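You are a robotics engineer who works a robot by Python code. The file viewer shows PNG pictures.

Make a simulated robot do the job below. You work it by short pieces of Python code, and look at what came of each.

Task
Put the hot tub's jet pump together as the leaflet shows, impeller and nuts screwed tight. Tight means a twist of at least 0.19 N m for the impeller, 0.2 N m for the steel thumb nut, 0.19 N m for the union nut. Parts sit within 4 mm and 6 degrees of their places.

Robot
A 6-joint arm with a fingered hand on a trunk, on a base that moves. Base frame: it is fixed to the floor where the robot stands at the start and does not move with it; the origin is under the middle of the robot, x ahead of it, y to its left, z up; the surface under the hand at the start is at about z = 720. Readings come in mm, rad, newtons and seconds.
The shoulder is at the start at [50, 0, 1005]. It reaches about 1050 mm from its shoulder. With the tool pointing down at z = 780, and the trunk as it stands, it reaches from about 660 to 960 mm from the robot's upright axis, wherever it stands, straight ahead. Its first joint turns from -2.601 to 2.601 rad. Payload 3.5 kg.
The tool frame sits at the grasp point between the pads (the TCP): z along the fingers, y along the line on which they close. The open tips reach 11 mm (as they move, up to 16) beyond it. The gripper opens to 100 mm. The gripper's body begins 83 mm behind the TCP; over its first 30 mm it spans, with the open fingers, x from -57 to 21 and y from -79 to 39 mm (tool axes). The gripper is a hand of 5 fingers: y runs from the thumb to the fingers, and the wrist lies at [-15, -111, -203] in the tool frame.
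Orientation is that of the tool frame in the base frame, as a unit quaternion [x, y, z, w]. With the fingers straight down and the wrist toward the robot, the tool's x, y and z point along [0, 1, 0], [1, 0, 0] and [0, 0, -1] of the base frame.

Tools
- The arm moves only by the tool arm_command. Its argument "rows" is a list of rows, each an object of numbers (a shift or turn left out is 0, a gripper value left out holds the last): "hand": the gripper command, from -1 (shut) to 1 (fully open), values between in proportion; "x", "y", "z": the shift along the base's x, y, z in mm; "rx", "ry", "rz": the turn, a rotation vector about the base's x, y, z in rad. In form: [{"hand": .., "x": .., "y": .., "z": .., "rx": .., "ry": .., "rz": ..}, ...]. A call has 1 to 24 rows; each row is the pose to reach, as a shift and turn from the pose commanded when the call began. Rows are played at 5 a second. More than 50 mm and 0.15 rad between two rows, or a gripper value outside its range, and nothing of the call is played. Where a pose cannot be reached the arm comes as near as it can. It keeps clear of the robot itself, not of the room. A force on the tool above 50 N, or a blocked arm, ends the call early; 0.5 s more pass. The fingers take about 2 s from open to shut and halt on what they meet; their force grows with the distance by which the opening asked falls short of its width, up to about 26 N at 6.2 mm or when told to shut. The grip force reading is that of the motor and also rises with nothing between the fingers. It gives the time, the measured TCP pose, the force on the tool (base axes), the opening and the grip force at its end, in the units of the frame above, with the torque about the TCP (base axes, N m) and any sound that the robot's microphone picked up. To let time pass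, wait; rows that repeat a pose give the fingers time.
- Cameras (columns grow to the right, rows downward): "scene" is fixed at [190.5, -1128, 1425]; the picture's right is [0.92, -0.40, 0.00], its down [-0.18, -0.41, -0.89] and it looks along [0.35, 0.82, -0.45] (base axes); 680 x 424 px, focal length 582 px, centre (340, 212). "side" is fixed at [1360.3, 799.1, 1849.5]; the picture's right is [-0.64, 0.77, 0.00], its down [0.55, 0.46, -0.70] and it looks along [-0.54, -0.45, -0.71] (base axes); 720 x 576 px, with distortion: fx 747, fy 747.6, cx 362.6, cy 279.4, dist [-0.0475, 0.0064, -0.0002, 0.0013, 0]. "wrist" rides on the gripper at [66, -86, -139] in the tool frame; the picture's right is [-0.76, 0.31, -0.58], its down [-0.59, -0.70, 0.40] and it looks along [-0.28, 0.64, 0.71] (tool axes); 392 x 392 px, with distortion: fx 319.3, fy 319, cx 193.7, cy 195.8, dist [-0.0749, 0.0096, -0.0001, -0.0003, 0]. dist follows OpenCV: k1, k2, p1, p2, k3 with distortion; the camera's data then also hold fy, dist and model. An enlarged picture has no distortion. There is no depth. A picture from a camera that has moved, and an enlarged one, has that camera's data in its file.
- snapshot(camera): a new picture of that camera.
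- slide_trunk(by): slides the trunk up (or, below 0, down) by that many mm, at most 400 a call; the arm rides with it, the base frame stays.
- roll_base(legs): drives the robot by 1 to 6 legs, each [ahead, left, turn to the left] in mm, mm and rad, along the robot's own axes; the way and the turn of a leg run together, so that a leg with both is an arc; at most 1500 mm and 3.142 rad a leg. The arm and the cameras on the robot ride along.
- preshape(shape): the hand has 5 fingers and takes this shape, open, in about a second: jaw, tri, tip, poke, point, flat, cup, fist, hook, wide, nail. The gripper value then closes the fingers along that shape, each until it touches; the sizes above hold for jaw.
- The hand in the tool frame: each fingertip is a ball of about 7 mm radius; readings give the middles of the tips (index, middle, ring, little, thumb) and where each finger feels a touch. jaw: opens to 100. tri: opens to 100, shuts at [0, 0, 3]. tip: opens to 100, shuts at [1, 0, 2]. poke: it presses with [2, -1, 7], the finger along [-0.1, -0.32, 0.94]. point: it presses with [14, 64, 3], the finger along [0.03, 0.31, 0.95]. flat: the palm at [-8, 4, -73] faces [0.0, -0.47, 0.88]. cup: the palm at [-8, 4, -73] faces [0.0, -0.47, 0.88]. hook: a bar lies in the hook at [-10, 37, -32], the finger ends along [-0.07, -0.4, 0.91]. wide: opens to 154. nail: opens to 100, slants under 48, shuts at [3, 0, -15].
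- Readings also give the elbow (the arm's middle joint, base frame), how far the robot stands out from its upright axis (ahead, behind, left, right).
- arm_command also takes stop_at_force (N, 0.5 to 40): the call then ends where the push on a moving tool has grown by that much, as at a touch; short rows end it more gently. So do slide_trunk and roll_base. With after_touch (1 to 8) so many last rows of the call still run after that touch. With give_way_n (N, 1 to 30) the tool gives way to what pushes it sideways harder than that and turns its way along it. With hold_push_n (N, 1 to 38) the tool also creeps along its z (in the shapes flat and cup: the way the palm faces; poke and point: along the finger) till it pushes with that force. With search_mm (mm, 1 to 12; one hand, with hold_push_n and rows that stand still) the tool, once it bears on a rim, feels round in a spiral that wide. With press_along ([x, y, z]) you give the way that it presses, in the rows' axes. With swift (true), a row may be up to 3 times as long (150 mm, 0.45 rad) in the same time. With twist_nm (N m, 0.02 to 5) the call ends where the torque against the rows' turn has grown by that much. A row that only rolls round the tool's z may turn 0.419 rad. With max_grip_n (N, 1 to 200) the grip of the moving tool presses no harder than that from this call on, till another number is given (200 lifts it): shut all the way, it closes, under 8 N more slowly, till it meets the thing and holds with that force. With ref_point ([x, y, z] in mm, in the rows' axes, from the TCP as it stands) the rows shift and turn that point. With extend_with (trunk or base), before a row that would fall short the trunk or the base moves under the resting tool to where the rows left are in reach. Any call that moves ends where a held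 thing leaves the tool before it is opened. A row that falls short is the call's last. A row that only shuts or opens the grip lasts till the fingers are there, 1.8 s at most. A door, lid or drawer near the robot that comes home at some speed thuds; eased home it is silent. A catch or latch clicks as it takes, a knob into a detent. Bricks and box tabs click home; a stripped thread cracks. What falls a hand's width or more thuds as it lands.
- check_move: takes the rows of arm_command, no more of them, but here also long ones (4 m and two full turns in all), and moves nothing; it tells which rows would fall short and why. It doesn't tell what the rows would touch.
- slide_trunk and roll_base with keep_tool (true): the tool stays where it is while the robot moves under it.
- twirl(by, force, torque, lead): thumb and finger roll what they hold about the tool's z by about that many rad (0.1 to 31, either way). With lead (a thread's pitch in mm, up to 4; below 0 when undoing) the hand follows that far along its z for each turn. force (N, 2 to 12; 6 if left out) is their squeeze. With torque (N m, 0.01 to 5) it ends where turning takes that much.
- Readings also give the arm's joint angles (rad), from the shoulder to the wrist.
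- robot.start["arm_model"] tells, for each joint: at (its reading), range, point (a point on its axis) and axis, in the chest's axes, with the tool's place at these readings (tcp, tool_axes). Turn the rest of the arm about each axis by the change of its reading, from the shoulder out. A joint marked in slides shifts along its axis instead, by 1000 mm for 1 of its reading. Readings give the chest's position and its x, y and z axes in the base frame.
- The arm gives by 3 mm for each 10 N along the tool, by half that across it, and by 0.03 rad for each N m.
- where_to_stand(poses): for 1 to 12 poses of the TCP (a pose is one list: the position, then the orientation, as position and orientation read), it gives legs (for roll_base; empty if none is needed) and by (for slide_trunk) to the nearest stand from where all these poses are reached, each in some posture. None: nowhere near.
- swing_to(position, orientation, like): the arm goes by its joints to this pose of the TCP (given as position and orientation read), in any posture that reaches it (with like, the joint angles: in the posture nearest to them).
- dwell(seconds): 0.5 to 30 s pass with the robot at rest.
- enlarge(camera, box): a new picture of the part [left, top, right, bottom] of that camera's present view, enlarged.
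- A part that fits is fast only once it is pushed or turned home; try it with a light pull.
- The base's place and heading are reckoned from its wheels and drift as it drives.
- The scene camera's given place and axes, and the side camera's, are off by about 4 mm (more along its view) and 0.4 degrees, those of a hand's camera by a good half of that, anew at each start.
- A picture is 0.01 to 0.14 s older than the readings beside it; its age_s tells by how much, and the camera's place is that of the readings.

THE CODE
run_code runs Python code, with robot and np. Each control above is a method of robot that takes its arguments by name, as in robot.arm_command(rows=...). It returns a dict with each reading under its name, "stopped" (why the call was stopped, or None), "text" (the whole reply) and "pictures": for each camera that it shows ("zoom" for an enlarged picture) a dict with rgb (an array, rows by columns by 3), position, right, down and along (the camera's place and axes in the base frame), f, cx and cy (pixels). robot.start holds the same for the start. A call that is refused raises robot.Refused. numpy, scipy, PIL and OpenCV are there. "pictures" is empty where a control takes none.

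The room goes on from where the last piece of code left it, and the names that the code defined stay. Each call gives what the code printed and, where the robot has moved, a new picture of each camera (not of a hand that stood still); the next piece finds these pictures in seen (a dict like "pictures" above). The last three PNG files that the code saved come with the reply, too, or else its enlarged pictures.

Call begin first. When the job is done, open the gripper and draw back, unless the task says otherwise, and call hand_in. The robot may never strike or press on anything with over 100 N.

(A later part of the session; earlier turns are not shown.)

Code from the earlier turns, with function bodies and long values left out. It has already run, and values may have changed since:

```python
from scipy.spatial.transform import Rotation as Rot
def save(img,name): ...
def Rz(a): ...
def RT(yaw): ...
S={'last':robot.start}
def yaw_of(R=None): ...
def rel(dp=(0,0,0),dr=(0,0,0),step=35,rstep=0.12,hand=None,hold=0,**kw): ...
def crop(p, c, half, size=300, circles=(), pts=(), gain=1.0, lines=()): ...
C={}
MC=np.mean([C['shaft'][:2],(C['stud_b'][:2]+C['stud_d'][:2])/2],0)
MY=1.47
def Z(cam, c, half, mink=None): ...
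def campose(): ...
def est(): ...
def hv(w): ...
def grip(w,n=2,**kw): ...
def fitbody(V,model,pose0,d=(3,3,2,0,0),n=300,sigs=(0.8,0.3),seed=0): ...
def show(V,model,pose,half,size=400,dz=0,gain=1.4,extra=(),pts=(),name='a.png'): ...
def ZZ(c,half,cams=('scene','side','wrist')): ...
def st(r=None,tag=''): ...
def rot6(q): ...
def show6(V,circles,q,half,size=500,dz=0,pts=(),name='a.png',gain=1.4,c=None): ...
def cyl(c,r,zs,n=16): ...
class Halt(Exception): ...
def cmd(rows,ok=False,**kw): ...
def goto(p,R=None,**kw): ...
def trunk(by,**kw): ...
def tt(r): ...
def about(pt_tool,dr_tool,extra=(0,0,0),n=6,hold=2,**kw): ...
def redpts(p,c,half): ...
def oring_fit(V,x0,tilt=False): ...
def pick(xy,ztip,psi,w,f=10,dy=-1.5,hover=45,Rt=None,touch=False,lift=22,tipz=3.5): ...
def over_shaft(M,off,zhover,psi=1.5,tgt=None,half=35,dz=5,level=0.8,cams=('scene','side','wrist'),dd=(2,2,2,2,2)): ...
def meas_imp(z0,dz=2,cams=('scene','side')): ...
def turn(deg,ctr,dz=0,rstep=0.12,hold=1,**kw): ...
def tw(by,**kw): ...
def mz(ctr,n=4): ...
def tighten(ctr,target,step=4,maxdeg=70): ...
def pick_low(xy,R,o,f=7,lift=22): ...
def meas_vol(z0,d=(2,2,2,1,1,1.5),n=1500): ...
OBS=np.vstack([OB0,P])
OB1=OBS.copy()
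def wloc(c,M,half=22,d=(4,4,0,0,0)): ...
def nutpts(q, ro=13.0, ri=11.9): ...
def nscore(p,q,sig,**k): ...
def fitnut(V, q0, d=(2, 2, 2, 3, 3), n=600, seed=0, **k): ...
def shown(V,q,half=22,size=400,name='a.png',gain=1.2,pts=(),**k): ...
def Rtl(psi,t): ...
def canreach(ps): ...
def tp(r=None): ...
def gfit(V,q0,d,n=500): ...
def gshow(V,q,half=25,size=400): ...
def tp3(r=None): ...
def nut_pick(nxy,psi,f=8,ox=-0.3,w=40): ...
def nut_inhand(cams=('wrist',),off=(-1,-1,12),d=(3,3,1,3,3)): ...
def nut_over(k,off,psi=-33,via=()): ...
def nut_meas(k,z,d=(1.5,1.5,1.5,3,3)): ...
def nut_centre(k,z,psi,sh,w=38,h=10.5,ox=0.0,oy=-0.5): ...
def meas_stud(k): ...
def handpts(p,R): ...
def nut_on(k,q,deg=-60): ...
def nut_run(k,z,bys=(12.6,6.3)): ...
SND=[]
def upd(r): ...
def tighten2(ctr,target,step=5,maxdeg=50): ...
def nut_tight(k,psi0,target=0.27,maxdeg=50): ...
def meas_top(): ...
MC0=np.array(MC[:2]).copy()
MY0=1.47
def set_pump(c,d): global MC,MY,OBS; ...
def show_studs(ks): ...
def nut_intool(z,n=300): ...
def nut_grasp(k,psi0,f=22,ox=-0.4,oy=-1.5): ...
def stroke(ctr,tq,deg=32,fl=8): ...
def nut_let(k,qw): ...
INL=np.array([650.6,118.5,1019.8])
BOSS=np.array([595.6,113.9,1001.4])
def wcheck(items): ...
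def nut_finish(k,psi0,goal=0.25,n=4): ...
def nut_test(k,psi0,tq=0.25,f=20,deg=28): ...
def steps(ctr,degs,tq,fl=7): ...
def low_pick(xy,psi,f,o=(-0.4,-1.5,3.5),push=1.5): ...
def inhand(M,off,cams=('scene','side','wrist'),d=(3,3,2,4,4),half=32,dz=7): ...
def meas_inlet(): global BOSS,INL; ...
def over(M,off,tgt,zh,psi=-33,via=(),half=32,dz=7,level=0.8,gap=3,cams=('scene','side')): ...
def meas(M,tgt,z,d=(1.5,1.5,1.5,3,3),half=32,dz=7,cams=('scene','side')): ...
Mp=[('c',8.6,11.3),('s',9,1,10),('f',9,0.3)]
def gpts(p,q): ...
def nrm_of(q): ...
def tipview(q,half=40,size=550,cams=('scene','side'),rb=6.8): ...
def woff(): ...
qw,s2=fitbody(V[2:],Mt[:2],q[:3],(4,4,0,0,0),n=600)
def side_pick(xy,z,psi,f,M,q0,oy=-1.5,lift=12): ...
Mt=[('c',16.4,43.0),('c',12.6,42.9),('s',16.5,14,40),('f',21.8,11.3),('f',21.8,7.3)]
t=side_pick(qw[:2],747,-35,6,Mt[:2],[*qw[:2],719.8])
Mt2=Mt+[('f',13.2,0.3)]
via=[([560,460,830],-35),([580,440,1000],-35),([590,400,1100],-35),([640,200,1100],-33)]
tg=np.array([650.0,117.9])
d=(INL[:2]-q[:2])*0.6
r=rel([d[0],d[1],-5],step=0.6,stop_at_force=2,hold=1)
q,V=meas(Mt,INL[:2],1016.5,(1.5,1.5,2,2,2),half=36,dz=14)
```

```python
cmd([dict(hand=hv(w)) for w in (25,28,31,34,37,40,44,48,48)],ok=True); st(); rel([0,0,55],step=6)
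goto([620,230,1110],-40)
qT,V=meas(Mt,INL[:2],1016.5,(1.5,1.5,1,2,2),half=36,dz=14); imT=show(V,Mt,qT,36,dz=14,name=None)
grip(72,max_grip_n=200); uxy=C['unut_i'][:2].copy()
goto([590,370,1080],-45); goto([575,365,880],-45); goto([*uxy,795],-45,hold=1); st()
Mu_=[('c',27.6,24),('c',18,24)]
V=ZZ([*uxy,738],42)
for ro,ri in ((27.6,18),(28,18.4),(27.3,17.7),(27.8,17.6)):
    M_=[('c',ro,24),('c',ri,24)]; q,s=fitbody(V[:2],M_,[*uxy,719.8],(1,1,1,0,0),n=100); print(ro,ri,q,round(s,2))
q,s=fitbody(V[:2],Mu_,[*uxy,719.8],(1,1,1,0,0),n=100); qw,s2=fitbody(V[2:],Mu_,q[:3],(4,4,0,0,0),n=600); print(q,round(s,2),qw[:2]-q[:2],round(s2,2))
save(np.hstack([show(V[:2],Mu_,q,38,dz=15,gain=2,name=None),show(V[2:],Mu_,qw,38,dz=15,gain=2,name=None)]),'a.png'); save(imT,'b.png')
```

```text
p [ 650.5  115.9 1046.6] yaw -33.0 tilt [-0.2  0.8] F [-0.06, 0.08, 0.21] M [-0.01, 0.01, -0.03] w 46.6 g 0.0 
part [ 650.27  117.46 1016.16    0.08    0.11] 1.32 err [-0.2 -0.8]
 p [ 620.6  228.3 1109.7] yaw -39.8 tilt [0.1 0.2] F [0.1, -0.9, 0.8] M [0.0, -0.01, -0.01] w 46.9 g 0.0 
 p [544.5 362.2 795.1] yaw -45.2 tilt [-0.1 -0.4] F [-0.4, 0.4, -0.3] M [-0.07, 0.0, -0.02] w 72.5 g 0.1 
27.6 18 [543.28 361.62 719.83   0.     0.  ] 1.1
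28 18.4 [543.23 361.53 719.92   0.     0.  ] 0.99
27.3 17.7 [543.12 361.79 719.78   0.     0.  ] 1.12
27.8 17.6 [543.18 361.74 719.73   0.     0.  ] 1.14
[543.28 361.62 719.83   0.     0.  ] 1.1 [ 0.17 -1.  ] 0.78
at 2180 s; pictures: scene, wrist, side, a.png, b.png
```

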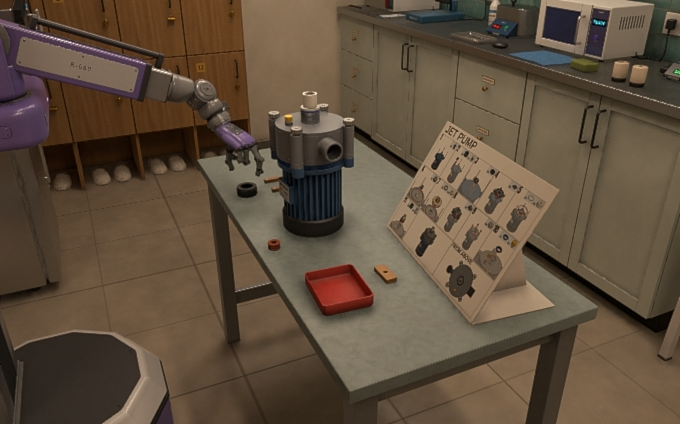

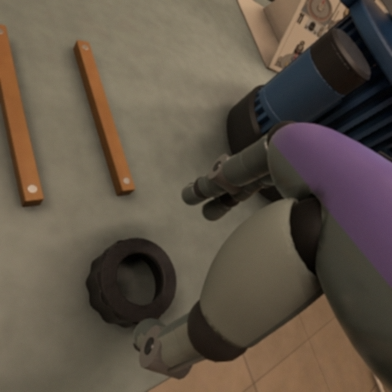

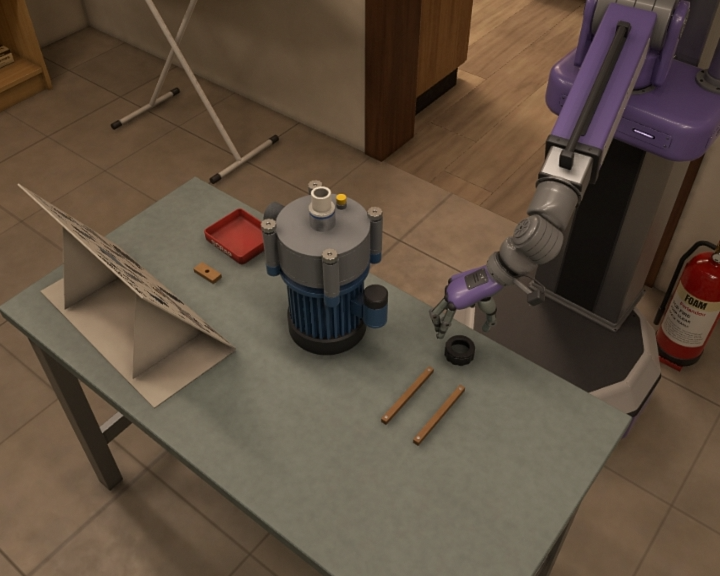

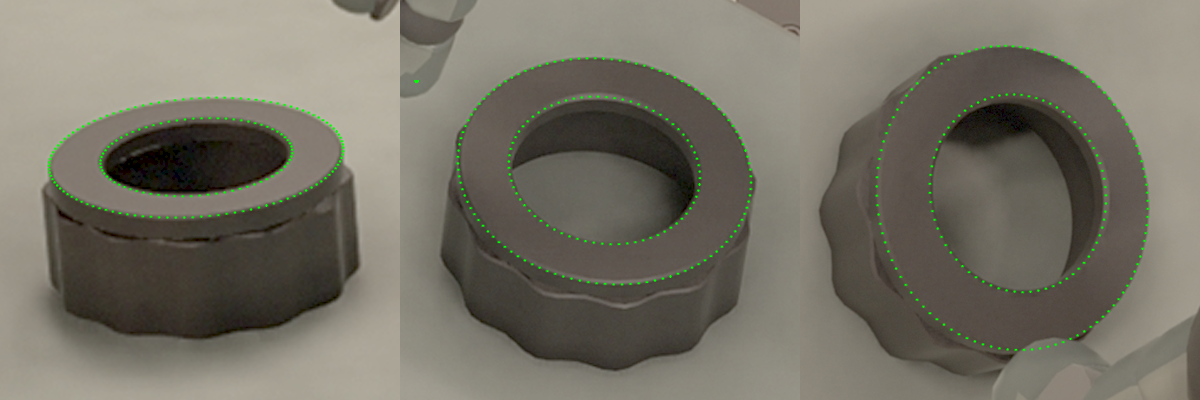

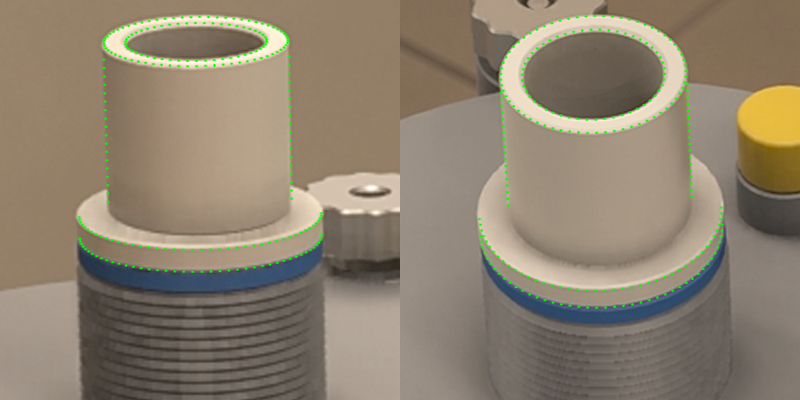

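```python
Mu_=[('c',27.7,23.9),('c',17.7,23.9)]
P=[[INL[0]+17*np.cos(a),INL[1]+17*np.sin(a),z] for a in np.linspace(0,6.28,12) for z in (1040,1060)]; OB1=np.vstack([OB1,np.c_[(np.array(P)[:,:2]-MC)@Rz(MY0-MY)[:2,:2].T+MC0,np.array(P)[:,2]]]); OBS=np.vstack([OBS,P])
t=side_pick(qw[:2],736.5,-45,8,Mu_,[*qw[:2],719.8],oy=-2)
rel([12,0,8],step=15); rel([-12,0,-8],step=15,hold=3); tp3()
off=inhand(Mu_,t,('scene','side'),half=42,dz=14)
```

```text
None
in tool [-0.58 -4.   20.03] 0.67
in tool [-0.77 -2.47 20.38] 0.68
   tips [[8.4, 31.2, 4.0], [-8.1, 31.2, 4.5], [0.2, -35.7, 3.4]] touch [[6.7, 27.3, 2.9], [-7.7, 26.2, 3.7], [0.6, -30.5, 2.3]] g 8.2 z [736.15 735.66 736.62]
 p [545.  360.9 739.6] yaw -44.6 tilt [ 0.  -0.1] F [-0.15, -0.05, 0.32] M [0.05, 0.0, 0.03] w 50.3 g 8.2 
   tips [[8.4, 31.2, 4.0], [-8.1, 31.2, 4.5], [0.2, -35.7, 3.4]] touch [[7.0, 26.1, 2.6], [-8.2, 26.3, 4.2], [0.2, -30.5, 2.5]] g 8.2 z [748.23 747.74 748.68]
   tips [[8.4, 31.2, 4.0], [-8.1, 31.2, 4.5], [0.2, -35.7, 3.4]] touch [[7.2, 26.5, 2.7], [-8.1, 26.0, 3.9], [-0.1, -29.7, 3.1]] g 8.0 z [747.65 747.14 748.11]
[543.16 361.39 730.97  -0.11   1.33] 1.07 in tool [-0.86 -1.19 20.61]
at 2190 s; pictures: scene, wrist, side, a.png
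```

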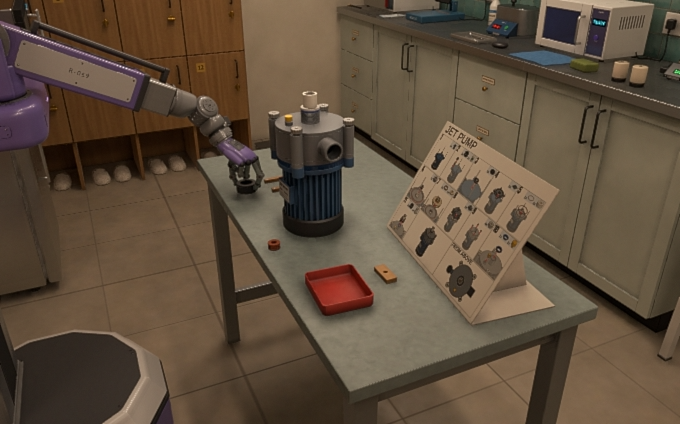

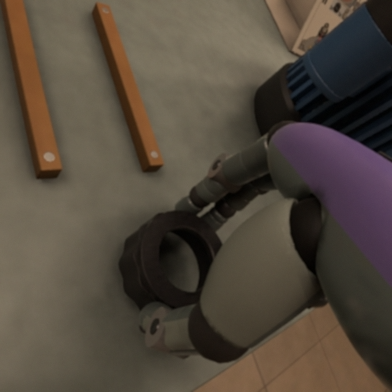

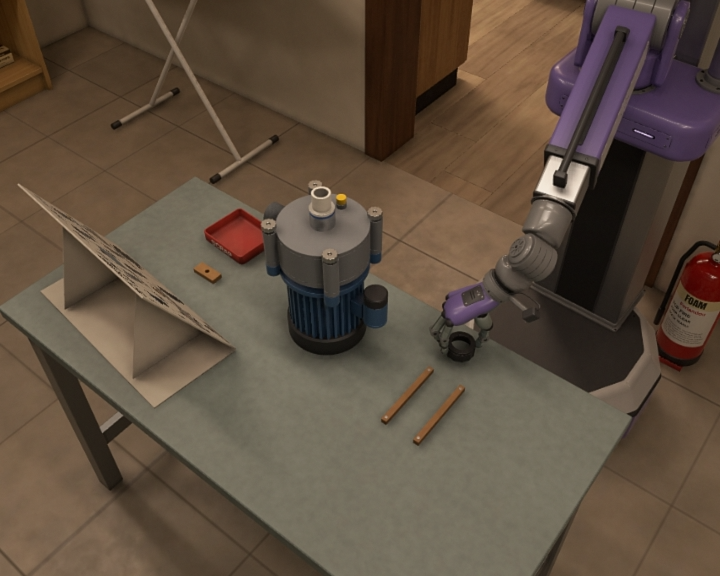

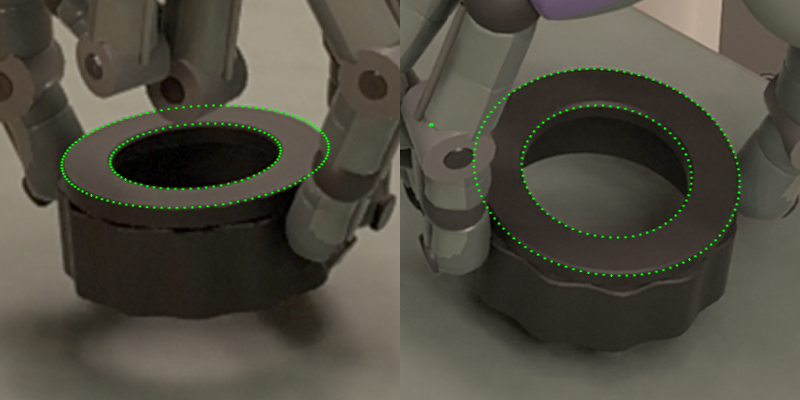

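```python
via=[([575,365,830],-45),([595,365,1000],-45),([600,340,1125],-45),([640,200,1125],-33)]
tg=np.array([650.3,117.7])
q,V=over(Mu_,np.array([-0.8,-1.5,20.5]),tg,1064,via=via,half=42,dz=14,level=0.9)
d=(tg-q[:2])*0.8; r=rel([d[0],d[1],-19],step=2,stop_at_force=2,hold=1); print(r['stopped'])
q,V=meas(Mu_,tg,1045,(1.5,1.5,2,2,2),half=42,dz=8)
```

```text
tips [[8.4, 31.2, 4.0], [-8.4, 31.6, 5.4], [-1.0, -36.1, 2.9]] touch [[6.8, 26.2, 4.0], [-8.4, 27.2, 4.9], [-0.7, -29.9, 3.5]] g 7.2 z [825.76 824.24 826.84]
   tips [[8.7, 31.5, 3.8], [-9.7, 31.1, 4.2], [0.8, -36.4, 2.4]] touch [[5.5, 26.8, 4.0], [-7.8, 26.5, 3.6], [0.7, -29.9, 3.6]] g 7.6 z [997.71 997.37 999.1 ]
   tips [[8.7, 31.5, 3.8], [-9.7, 31.1, 4.2], [0.0, -36.5, 2.9]] touch [[6.2, 26.3, 4.1], [-8.0, 26.1, 4.1], [0.0, -30.3, 2.2]] g 8.3 z [1122.   1121.69 1123.16]
   tips [[8.4, 29.6, 4.3], [-8.2, 31.5, 4.9], [-1.7, -35.2, 3.2]] touch [[6.4, 26.3, 5.2], [-7.7, 26.7, 3.8], [-0.6, -30.2, 2.6]] g 8.2 z [1118.8  1118.21 1119.93]
   tips [[8.8, 31.2, 3.8], [-8.1, 31.5, 4.2], [-1.0, -35.3, 3.8]] touch [[7.3, 26.7, 4.9], [-8.0, 27.4, 4.5], [-1.0, -30.2, 3.2]] g 7.7 z [1085.46 1084.96 1085.59]
hover [ 650.49  117.21 1068.91   -0.31   -0.09] 1.18 in tool [-0.19 -1.4  20.38]
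part [ 650.7   118.08 1062.99   -0.86   -0.55] 1.17 err [0.4  0.38]
 p [ 651.3  117.7 1082.9] yaw -32.6 tilt [-0.   0.3] F [0.4, 0.4, 0.7] M [-0.02, 0.01, -0.02] w 49.7 g 7.7 
None
part [ 649.77  118.05 1043.07   -0.94   -0.74] 1.09 err [-0.53  0.35]
 p [ 650.2  117.5 1062.5] yaw -32.6 tilt [-0.   0.3] F [-1.1, 0.2, 0.4] M [0.0, -0.01, -0.04] w 49.7 g 7.7
at 2205 s; pictures: scene, wrist, side, a.png
```

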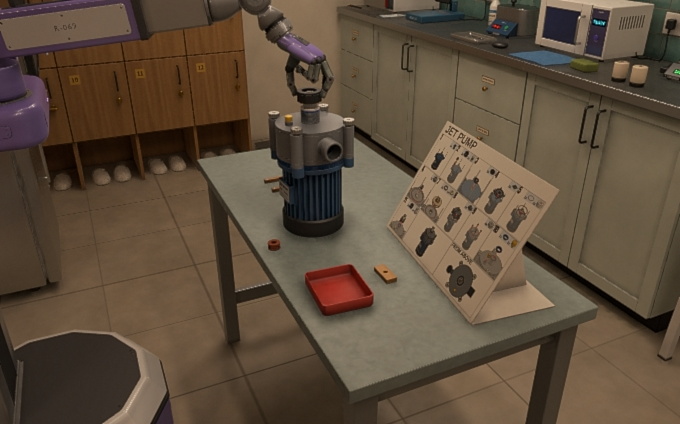

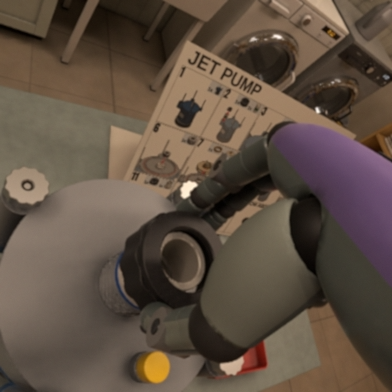

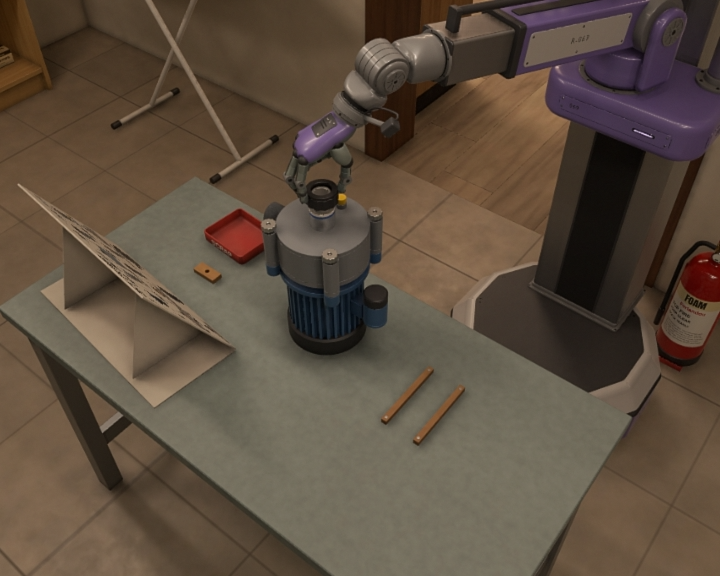

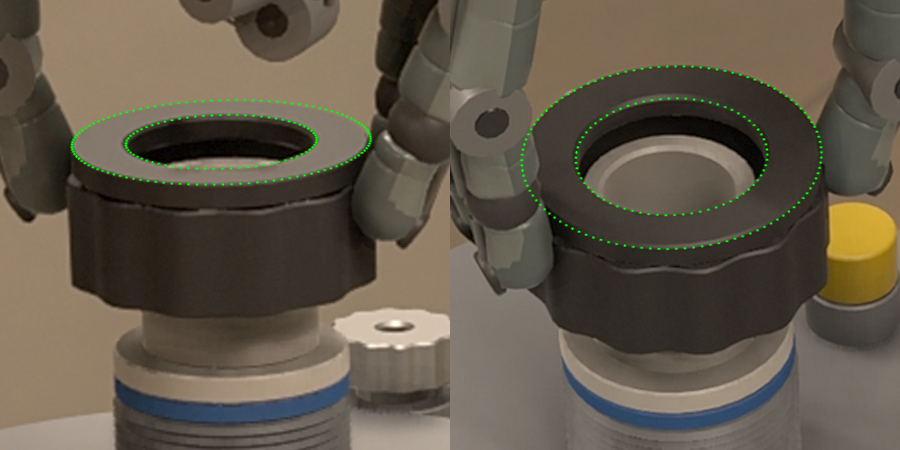

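```python
d=(np.array([650.3,117.55])-q[:2]); r=rel([d[0]+0.3,d[1]+0.2,-1],hold=1)
r=rel([0,0,-11],step=0.8,stop_at_force=1.8,hold=1); print(r['stopped'])
q,V=meas(Mu_,INL[:2],1031,(1.5,1.5,5,2,2),half=42,dz=10)
if q[2]<1034:
    d=(np.array([650.4,118.0])-q[:2])*0.8; r=rel([d[0],d[1],-1],hold=1)
    r=rel([0,0,-16],step=0.8,stop_at_force=2,hold=1); print(r['stopped']); tp3()
    p,R=est(); q,V=meas(Mu_,INL[:2],p[2]-20,(1.5,1.5,3,2,2),half=42,dz=18)
```

```text
None
part [ 649.32  117.41 1031.53    0.24    0.32] 0.97 err [-1.15 -0.84]
 p [ 651.  116. 1052.] yaw -32.6 tilt [-0.   0.3] F [0.6, 0.0, -1.1] M [0.0, -0.02, 0.02] w 49.5 g 7.7 
stopped in row 20: the force on the tool changed by as much as was asked; the commanded pose now lies on the row's line, as far along as the tool got
   tips [[9.5, 28.0, 3.7], [-8.5, 28.4, 4.6], [1.7, -35.0, 3.2]] touch [[7.7, 25.4, 3.9], [-9.0, 25.0, 3.6], [-0.2, -31.0, 3.1]] g 8.1 z [1033.11 1032.13 1033.7 ]
part [ 650.62  118.37 1015.51   -0.3    -0.3 ] 0.78 err [0.16 0.12]
 p [ 652.4  117.3 1036.8] yaw -32.6 tilt [-0.   0.3] F [-0.3, 2.9, -1.7] M [0.0, -0.01, 0.06] w 45.7 g 8.1 stopped in row 20: the force on the tool changed by as much as was asked; the commanded pose now lies on the row's line, as far along as the tool got
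at 2213 s; pictures: scene, wrist, side, a.png
```

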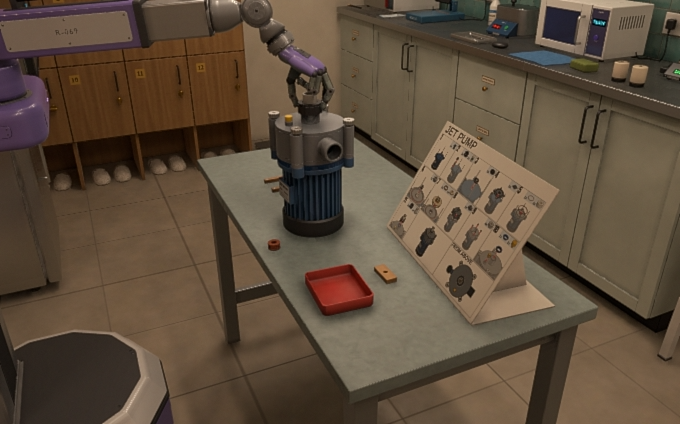

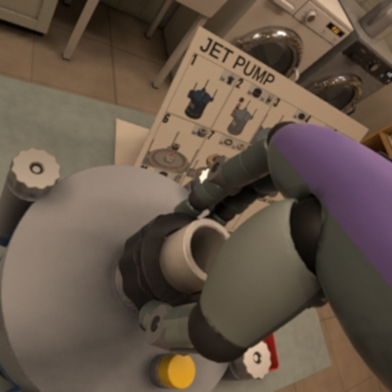

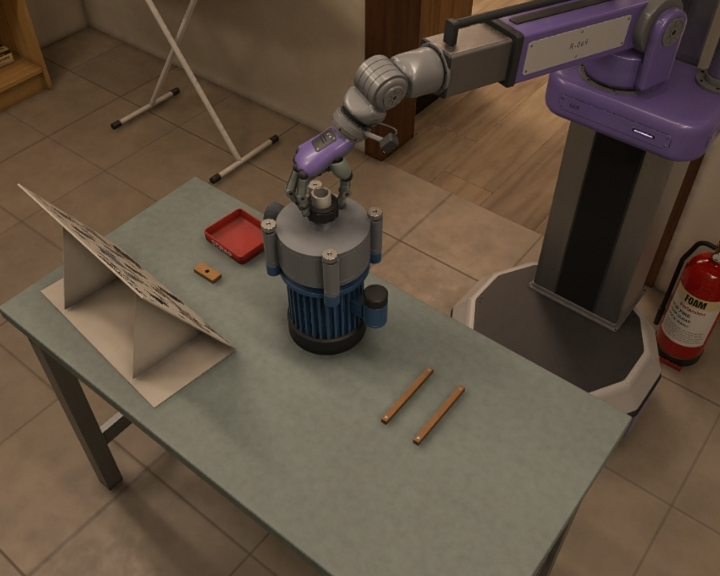

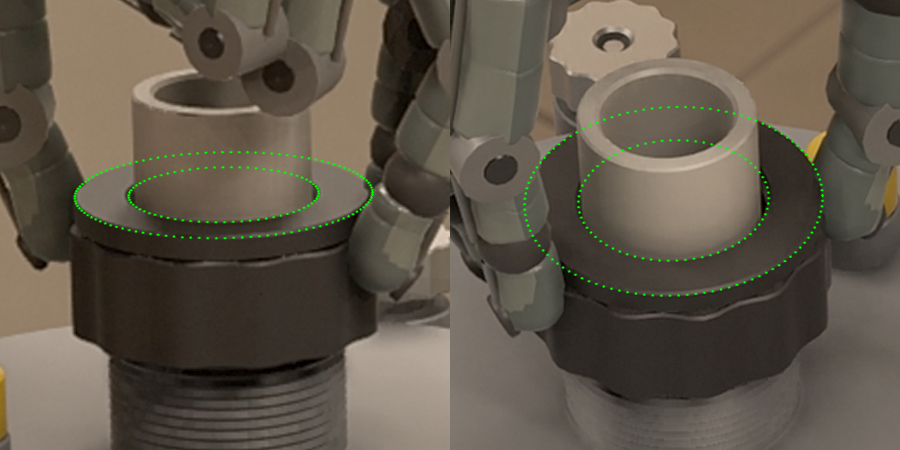

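```python
Mun=[('f',27.7,23.9),('f',17.7,23.9),('s',27.9,21,23)]
def umeas(z,d=(0.8,0.8,2.5,2,2)):
    V=ZZ([*INL[:2],z+22],44,('scene','side')); q,s=fitbody(V,Mun,[*INL[:2],z],d,n=600); print('union',q,round(s,2)); show(V,Mun,q,44,dz=22,size=450,gain=1.8); return q
rel([-0.1,0.6,0]); r=cmd([dict()]*8,hold_push_n=2.5); st(); tp3()
qu=umeas(1013.5)
v=Z('wrist',[*INL[:2],1055],36); qw,s=fitbody([v],Mt[:2],qT[:3],(3,3,0,0,0)); ctr=INL[:2]+(qw[:2]-qT[:2]); print('ctr',ctr,s)
r=turn(-75,ctr,hold=2,hold_push_n=2.5,twist_nm=0.12); st(); tp3()
qu=umeas(qu[2]-0.4)
```

```text
p [ 652.   116.9 1035.1] yaw -32.7 tilt [-0.   0.3] F [-0.5, 1.73, 1.87] M [0.01, -0.02, 0.01] w 46.9 g 8.1 
   tips [[9.3, 29.0, 3.3], [-8.6, 30.3, 3.8], [0.3, -34.7, 2.9]] touch [[8.3, 25.7, 3.0], [-7.9, 26.2, 3.7], [0.0, -29.4, 2.4]] g 8.1 z [1032.05 1031.46 1032.59]
union [ 649.94  117.16 1015.52    0.59    1.03] 0.96
ctr [650.65 117.09] 0.8604276517284982
 p [ 650.4  115.  1036.2] yaw -108.0 tilt [ 0.2 -0.1] F [-0.09, -2.03, 2.65] M [-0.01, 0.04, 0.03] w 46.2 g 8.1 
   tips [[9.4, 28.9, 4.2], [-8.6, 30.3, 3.8], [0.3, -34.7, 2.9]] touch [[7.1, 26.1, 3.5], [-8.4, 25.4, 4.1], [0.4, -30.6, 3.7]] g 8.1 z [1031.18 1031.48 1032.39]
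union [ 649.3   115.68 1014.96    1.17    2.17] 0.78
at 2218 s; pictures: scene, wrist, side, a.png
```

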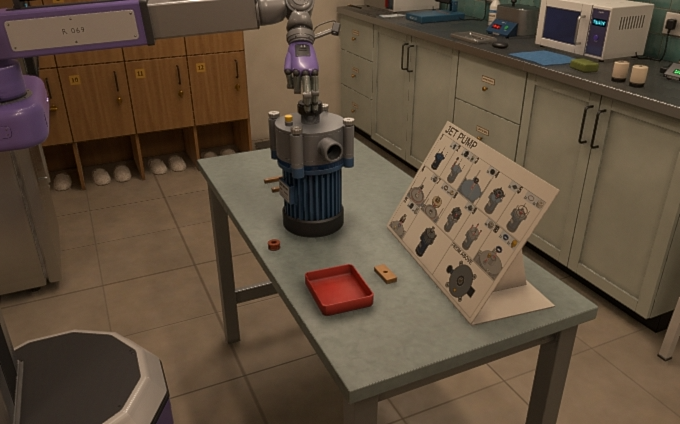

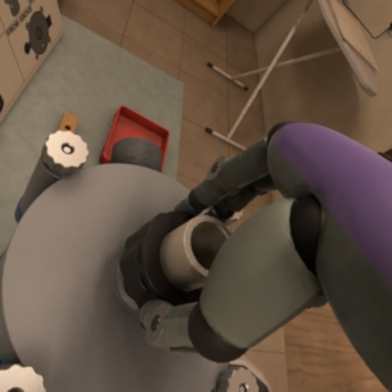

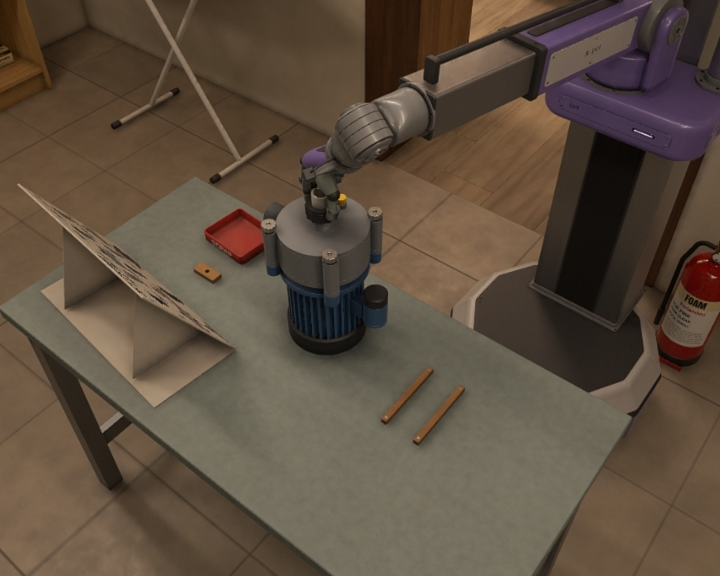

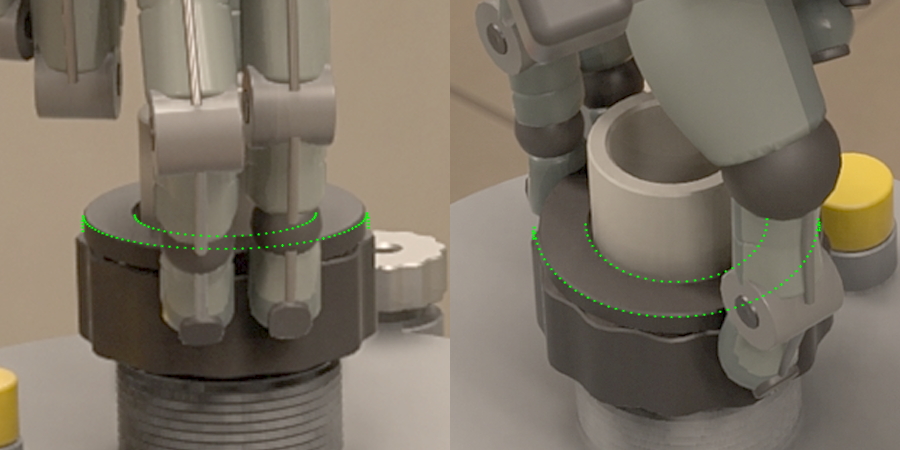

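```python
def ustroke(z,push=False,f=8,y0=35,deg=150,tq=0.12,h=17.0):
    cmd([dict(hand=hv(w)) for w in (54,60,66,66)],ok=True,max_grip_n=200)
    p,R=est(); o=np.array([-0.4,-2.5,3.5]); y=yaw_of(R)
    if y0-y>20: turn((y0-y)/2,ctr,dz=3,rstep=0.14,hold=0)
    R=RT(y0); goto(np.r_[ctr,z+h]-R@o,R,rstep=0.14,hold=1)
    for i in range(3):
        v=Z('wrist',[*INL[:2],1055],36); qw,s=fitbody([v],Mt[:2],qT[:3],(3,3,0,0,0)); c=INL[:2]+(qw[:2]-qT[:2])+UO; p,Rr=campose(); e=np.r_[c,z+h]-(p+Rr@o)
        if np.linalg.norm(e[:2])<1.1 and abs(e[2])<1.3: break
        rel(e*0.8,hold=1)
    r=cmd([dict(hand=-1)]*7,max_grip_n=f); ft=r['fingertips']; m0,F0=mz(c,1)
    kw=dict(hold_push_n=2.5) if push else dict(stop_at_force=7,dz=-2*deg/360)
    r=turn(-deg,c,hold=1,twist_nm=tq,**kw); m,F=mz(c,2); p,R=est()
    print('fit',round(s,2),'e',e.round(1),'tips',[ft[i] for i in (0,1,4)],'F0',F0.round(1),'| yaw',round(yaw_of(R)),'torque',round(m,3),'F',F.round(1),'z',round(p[2],1),S['last']['touch'] and [t is not None for t in S['last']['touch']],r['stopped'] or '')
    return r,m,c
UO=np.zeros(2)
r,m,c=ustroke(1015,push=True)
cmd([dict(hand=hv(w)) for w in (54,60,66,66)],ok=True); turn(80,ctr,dz=2,rstep=0.14,hold=1); qu=umeas(1014.3,(0.8,0.8,1.5,1,1))
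```

```text
fit 0.95 e [-0.8  0.3 -0.3] tips [[8.8, 31.2, 4.2], [-9.2, 30.8, 3.7], [-0.1, -35.9, 2.8]] F0 [ 0.7 -1.3 -0.1] | yaw -115 torque 0.041 F [-1.8 -0.6  2.2] z 1035.4 [True, True, False, False, True] 
union [ 649.57  116.04 1014.11    0.75    2.21] 0.98
at 2239 s; pictures: scene, wrist, side, a.png
```

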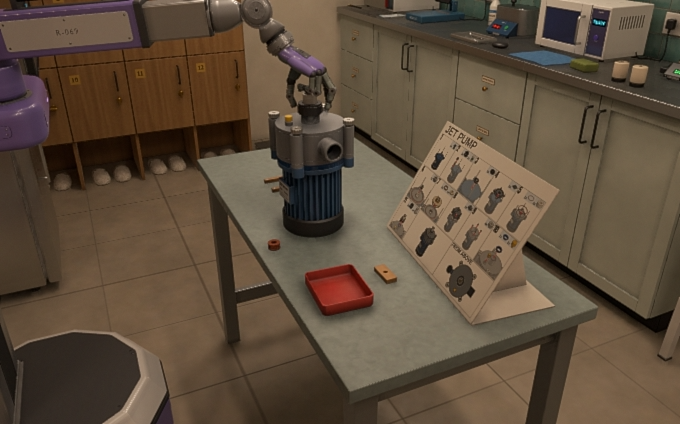

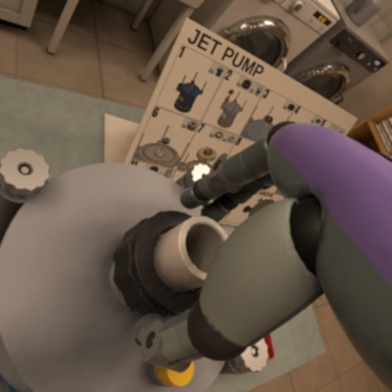

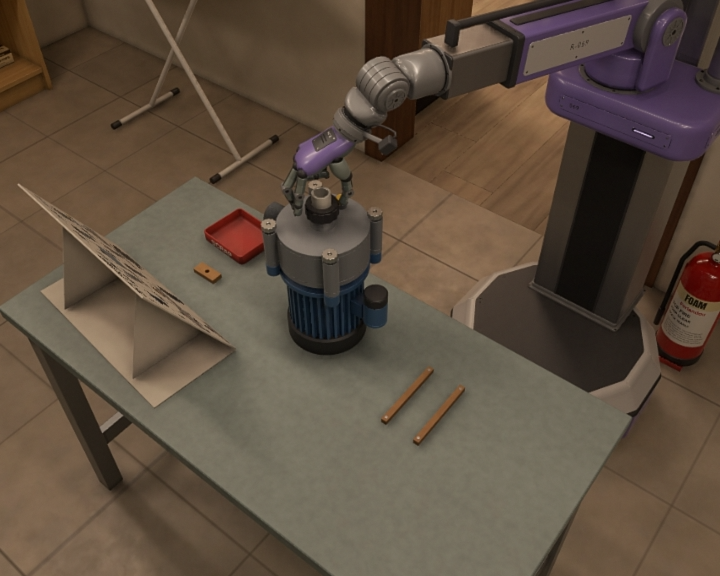

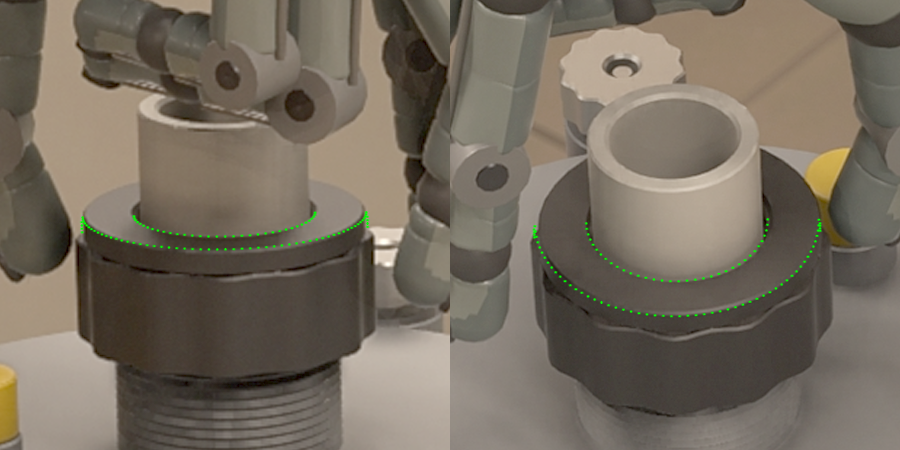

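```python
def uloop(z,n):
    for i in range(n):
        r,m,c=ustroke(z)
        if r['stopped']: break
        z-=0.84
    cmd([dict(hand=hv(w)) for w in (54,60,66,66)],ok=True); y=yaw_of(est()[1]); turn(-33-y,ctr,dz=2,rstep=0.14,hold=1) if abs(y+33)>5 else None
    return umeas(z,(0.8,0.8,1.5,0,0)),r
qu,r=uloop(1014.1,4)
```

```text
fit 0.93 e [ 0.6  0.1 -0.6] tips [[9.5, 30.6, 4.1], [-8.7, 31.0, 3.7], [0.3, -35.6, 2.8]] F0 [ 0.1 -0.3 -0.1] | yaw -115 torque 0.039 F [-5.2 -0.2  0.1] z 1034.7 [True, True, False, False, True] 
fit 0.89 e [-0.4  0.1  1.3] tips [[8.4, 28.6, 4.1], [-9.5, 29.0, 4.7], [-0.2, -37.0, 4.1]] F0 [ 0.5 -0.4  1.4] | yaw -115 torque 0.042 F [-4.6 -2.7  0.3] z 1031.1 [True, True, False, False, True] 
fit 0.9 e [-1.   0.3  0.2] tips [[8.3, 29.7, 3.4], [-9.3, 30.3, 4.5], [0.3, -37.6, 3.9]] F0 [-0.6 -0.8 -0.2] | yaw -115 torque 0.001 F [-0.4 -2.7  0.2] z 1031.6 [True, True, False, False, True] 
fit 0.87 e [ 0.  -0.3 -0.2] tips [[9.2, 31.1, 3.9], [-8.7, 31.5, 4.5], [0.0, -35.4, 2.9]] F0 [-1.5 -2.5  0.7] | yaw -115 torque 0.033 F [1.7 0.8 0.2] z 1032.1 [True, True, False, False, True] 
union [ 650.25  118.12 1010.89    0.      0.  ] 0.98
at 2308 s; pictures: scene, wrist, side, a.png
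```

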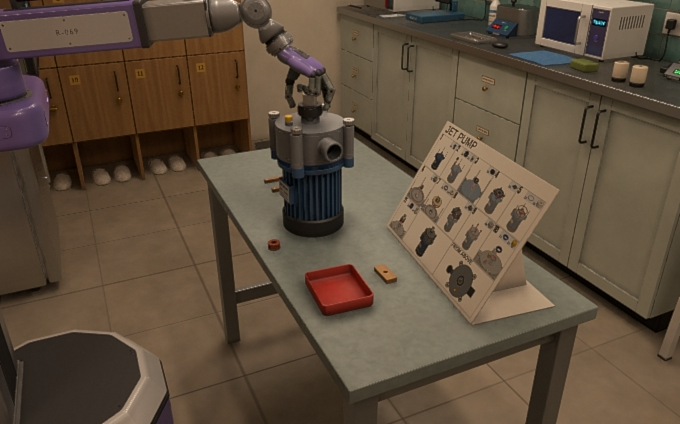

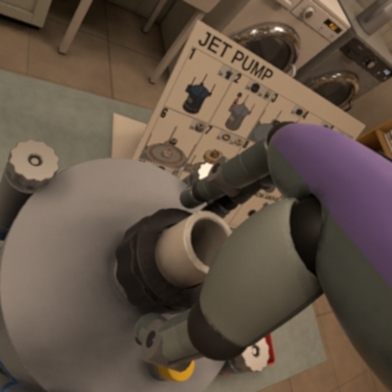

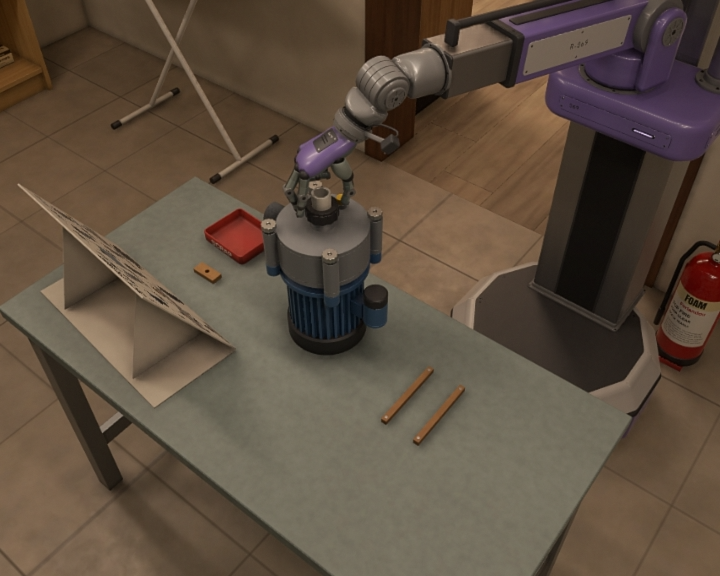

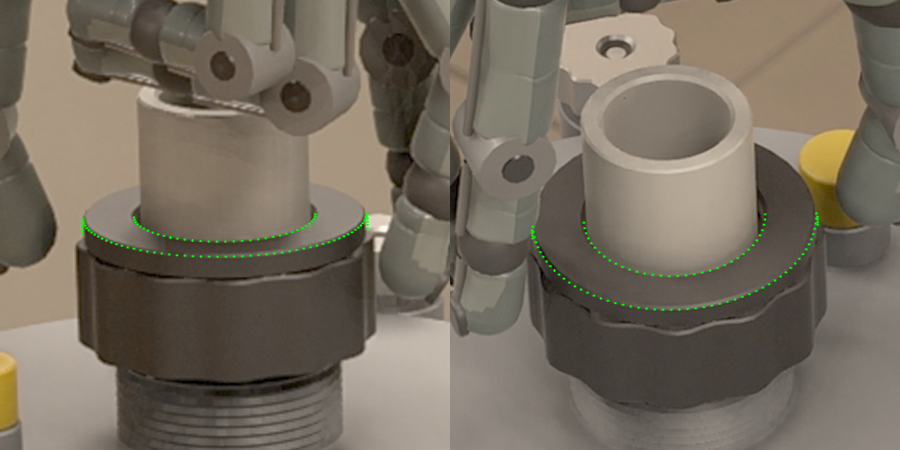

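```python
ustroke.__defaults__=(False,8,35,150,0.12,18.0)
qu,r=uloop(1010.8,5)
```

```text
fit 0.89 e [-0.9  0.4 -0.3] tips [[8.7, 30.4, 3.6], [-8.8, 29.9, 4.2], [-0.1, -36.5, 3.9]] F0 [ 0.8 -1.8 -0.5] | yaw -115 torque 0.003 F [ 1.  -2.3  1.2] z 1032.2 [True, True, False, False, True] 
fit 0.88 e [ 0.7  0.6 -0.5] tips [[8.9, 30.5, 3.6], [-8.6, 31.4, 3.8], [-0.1, -35.2, 2.9]] F0 [ 1.3 -0.8  1. ] | yaw -59 torque -0.041 F [-1.5 -1.7 -0.5] z 1031.2 [True, True, False, False, True] stopped in row 16: the torque grew by the amount asked; the commanded pose is now the measured one
union [ 650.22  118.43 1009.8     0.      0.  ] 0.92
at 2342 s; pictures: scene, wrist, side, a.png
```

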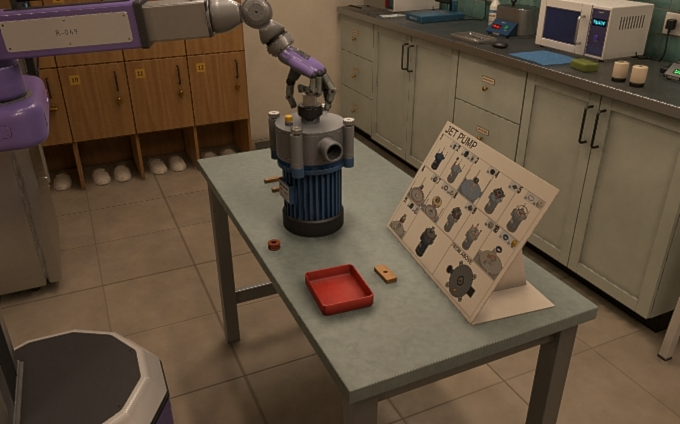

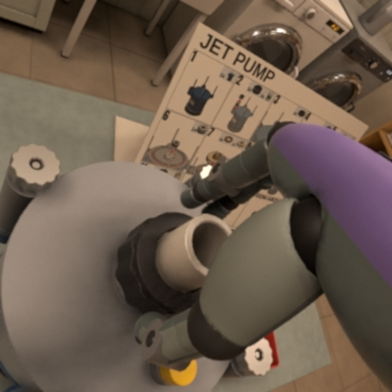

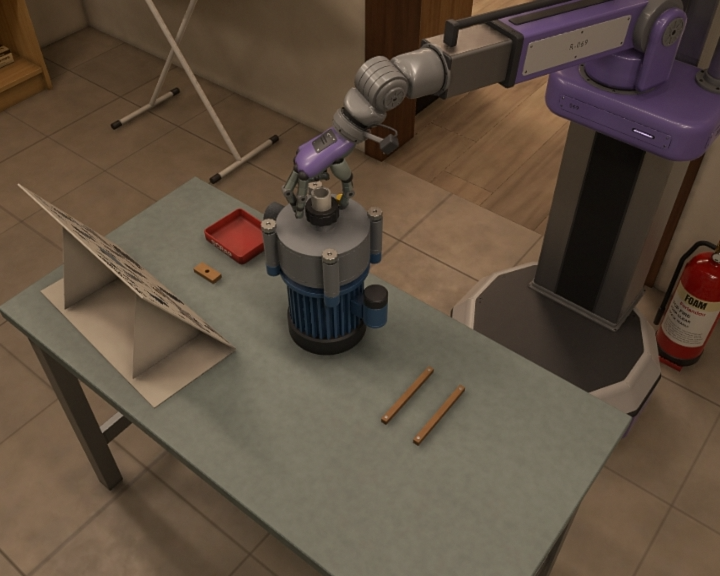

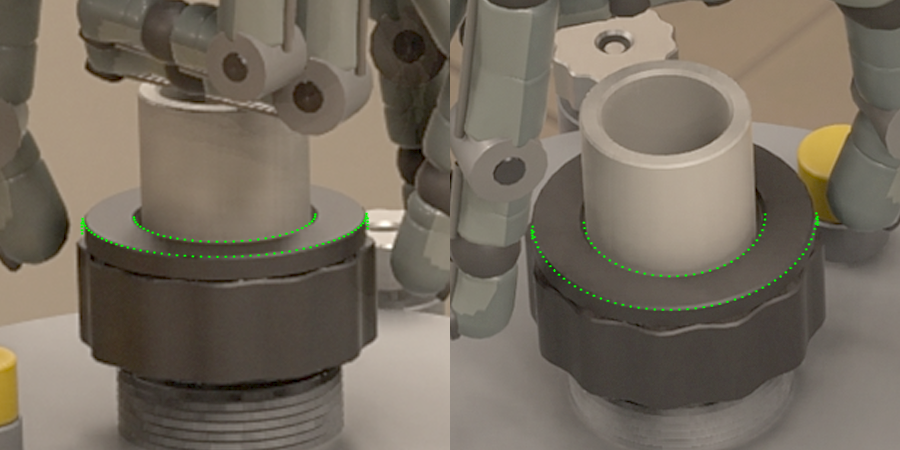

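```python
def ugrasp(z,y0,f,h=17.0):
    grip(66,max_grip_n=200); o=np.array([-0.4,-2.5,3.5]); R=RT(y0); goto(np.r_[ctr,z+h]-R@o,R,rstep=0.14,hold=1)
    for i in range(4):
        v=Z('wrist',[*INL[:2],1055],36); qw,s=fitbody([v],Mt[:2],qT[:3],(3,3,0,0,0)); c=INL[:2]+(qw[:2]-qT[:2]); p,Rr=campose(); e=np.r_[c,z+h]-(p+Rr@o)
        if np.linalg.norm(e[:2])<0.9 and abs(e[2])<1.2: break
        rel(e*0.8,hold=1)
    r=cmd([dict(hand=-1)]*10,max_grip_n=f); tp3(); print('start',mz(c,3)); return c
c=ugrasp(1009.7,0,16)
m=steps(c,(6,6,6,6,6,6,6,6,6,6,6,6),0.27); st(); print(S['last']['touch'],SND)
```

```text
tips [[9.0, 30.2, 4.1], [-9.2, 29.5, 3.7], [0.0, -36.1, 3.0]] touch [[9.2, 24.4, 4.0], [-7.6, 26.4, 4.1], [0.7, -30.9, 2.9]] g 15.5 z [1025.84 1026.25 1027.23]
start (-0.028769718843533364, array([-0.02, -1.17,  0.57]))
6 torque 0.268 F [ 0.3  1.2 -0.5] [[9.7, 29.0, 4.6], [-8.0, 29.5, 4.1], [-0.6, -36.1, 2.9]] 
6 torque 0.371 F [ 0.2 -1.9 -0.2] [[8.7, 29.5, 3.6], [-8.9, 30.1, 4.2], [0.0, -36.3, 4.3]] 
 p [ 650.6  116.9 1031.2] yaw -11.6 tilt [-0.1 -0.1] F [-1.13, 0.57, -0.03] M [0.03, 0.11, 0.37] w 45.6 g 15.8 
[[9.4, 25.2, 4.3], [-7.1, 26.5, 4.2], None, None, [0.9, -30.6, 3.7]] [(2032.0, 'heard: snap')]
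at 2352 s; pictures: scene, wrist, side, 4395_zoom.png, 4399_zoom.png, 4403_zoom.png
```

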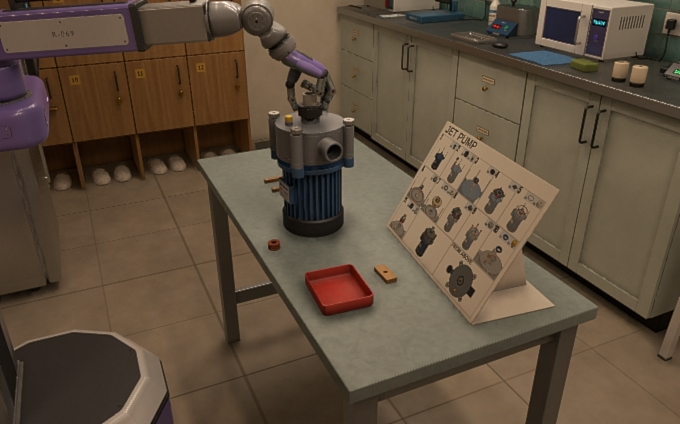

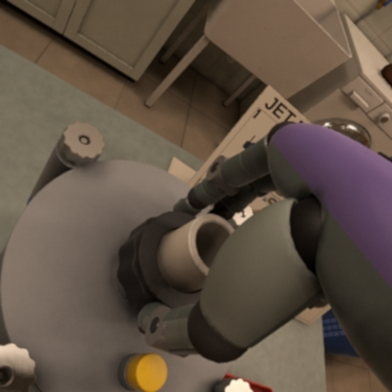

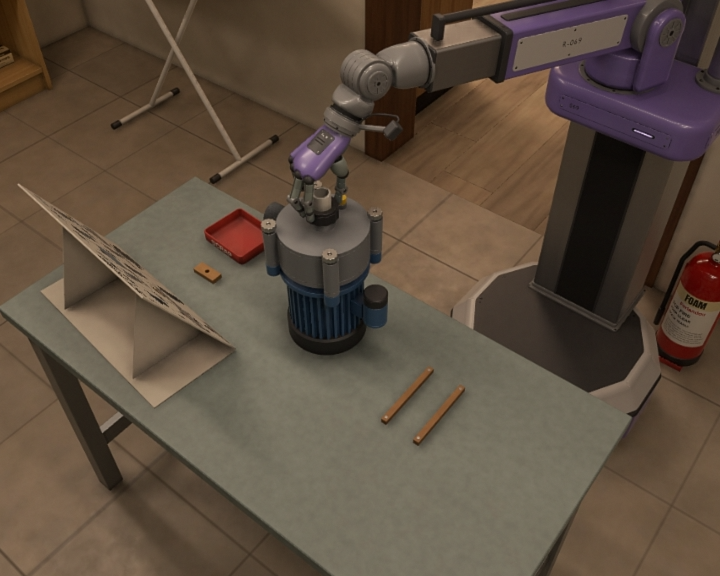

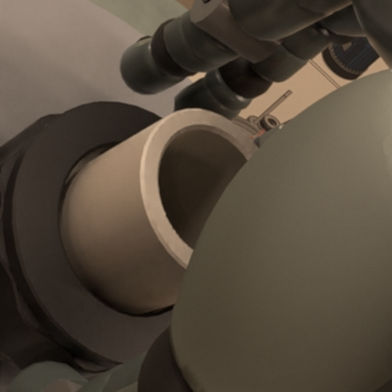

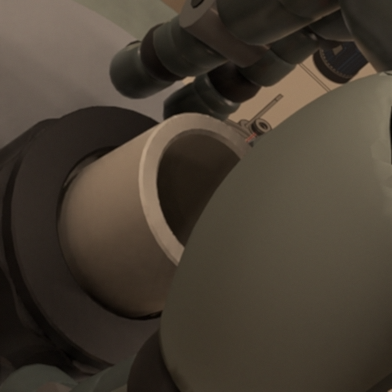

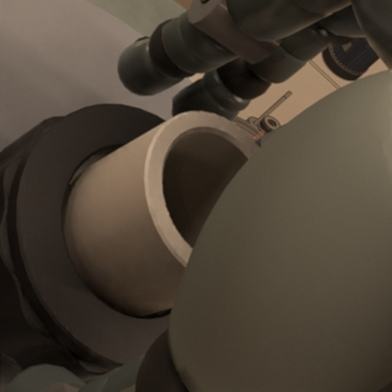

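```python
m,F=mz(c,5); print('held torque',round(m,3))
cmd([dict(hand=hv(w)) for w in (54,60,68,68)],ok=True,max_grip_n=200); rel([0,0,70],step=7); goto([620,200,1130],-35); goto([590,400,1120],-40)
qu=umeas(1009.6,(0.8,0.8,1.0,0,0))
V=ZZ([*INL[:2],1035],44,('scene','side')); M_=[('f',27.7,23.9),('b',27.7,23.9),('f',17.7,23.9)]; q,s=fitbody(V,M_,qu[:3],(1,1,1,2,2)); print('union',q,s)
q,s=fitbody(V,Mt[:2]+[('s',16.5,22,40)],qT[:3],(1,1,1,2,2)); print('tail',q,s)
Vp=ZZ(BOSS,20,('scene','side')); q,s=fitbody(Vp,Mp,BOSS,(1,1,1,2,2)); print('plug',q,s)
for k in 'abcd':
    Vn=ZZ([*C['stud_'+k][:2],998],22,('scene','side')); q,s=fitnut(Vn,[*C['stud_'+k][:2],992.1],(1,1,1,2,2)); print(k,q,round(s,2))
V=ZZ([*MC,985],115,('scene','side')); save(np.hstack([crop(v,[*MC,985],115,640,gain=1.5) for v in V]),'a.png')
cc=np.r_[MC+114*np.array([np.cos(np.radians(MY+90)),np.sin(np.radians(MY+90))]),860]; v=Z('side',cc,45); w=Z('wrist',cc,45)
save(np.hstack([crop(v,cc,45,450,gain=1.7),crop(w,cc,45,450,gain=1.7)]),'b.png')
```

```text
held torque 0.363
union [ 650.36  117.86 1009.44    0.      0.  ] 1.02
union [ 650.45  118.   1009.44   -0.11   -0.14] 0.878045272883447
tail [ 650.4   117.57 1016.12   -0.02   -0.05] 1.4310170042051258
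plug [ 595.28  113.76 1001.5     0.82   -0.84] 1.1368494904535384
a [580.23 178.14 991.97   0.85  -0.39   6.76] 1.13
b [590.93  47.22 992.21   0.41  -0.89   2.59] 1.14
c [722.    57.72 992.27  -0.05  -1.01 -18.08] 1.31
d [711.52 188.75 992.09  -0.08  -1.12 -15.9 ] 0.98
at 2363 s; pictures: scene, wrist, side, a.png, b.png
```

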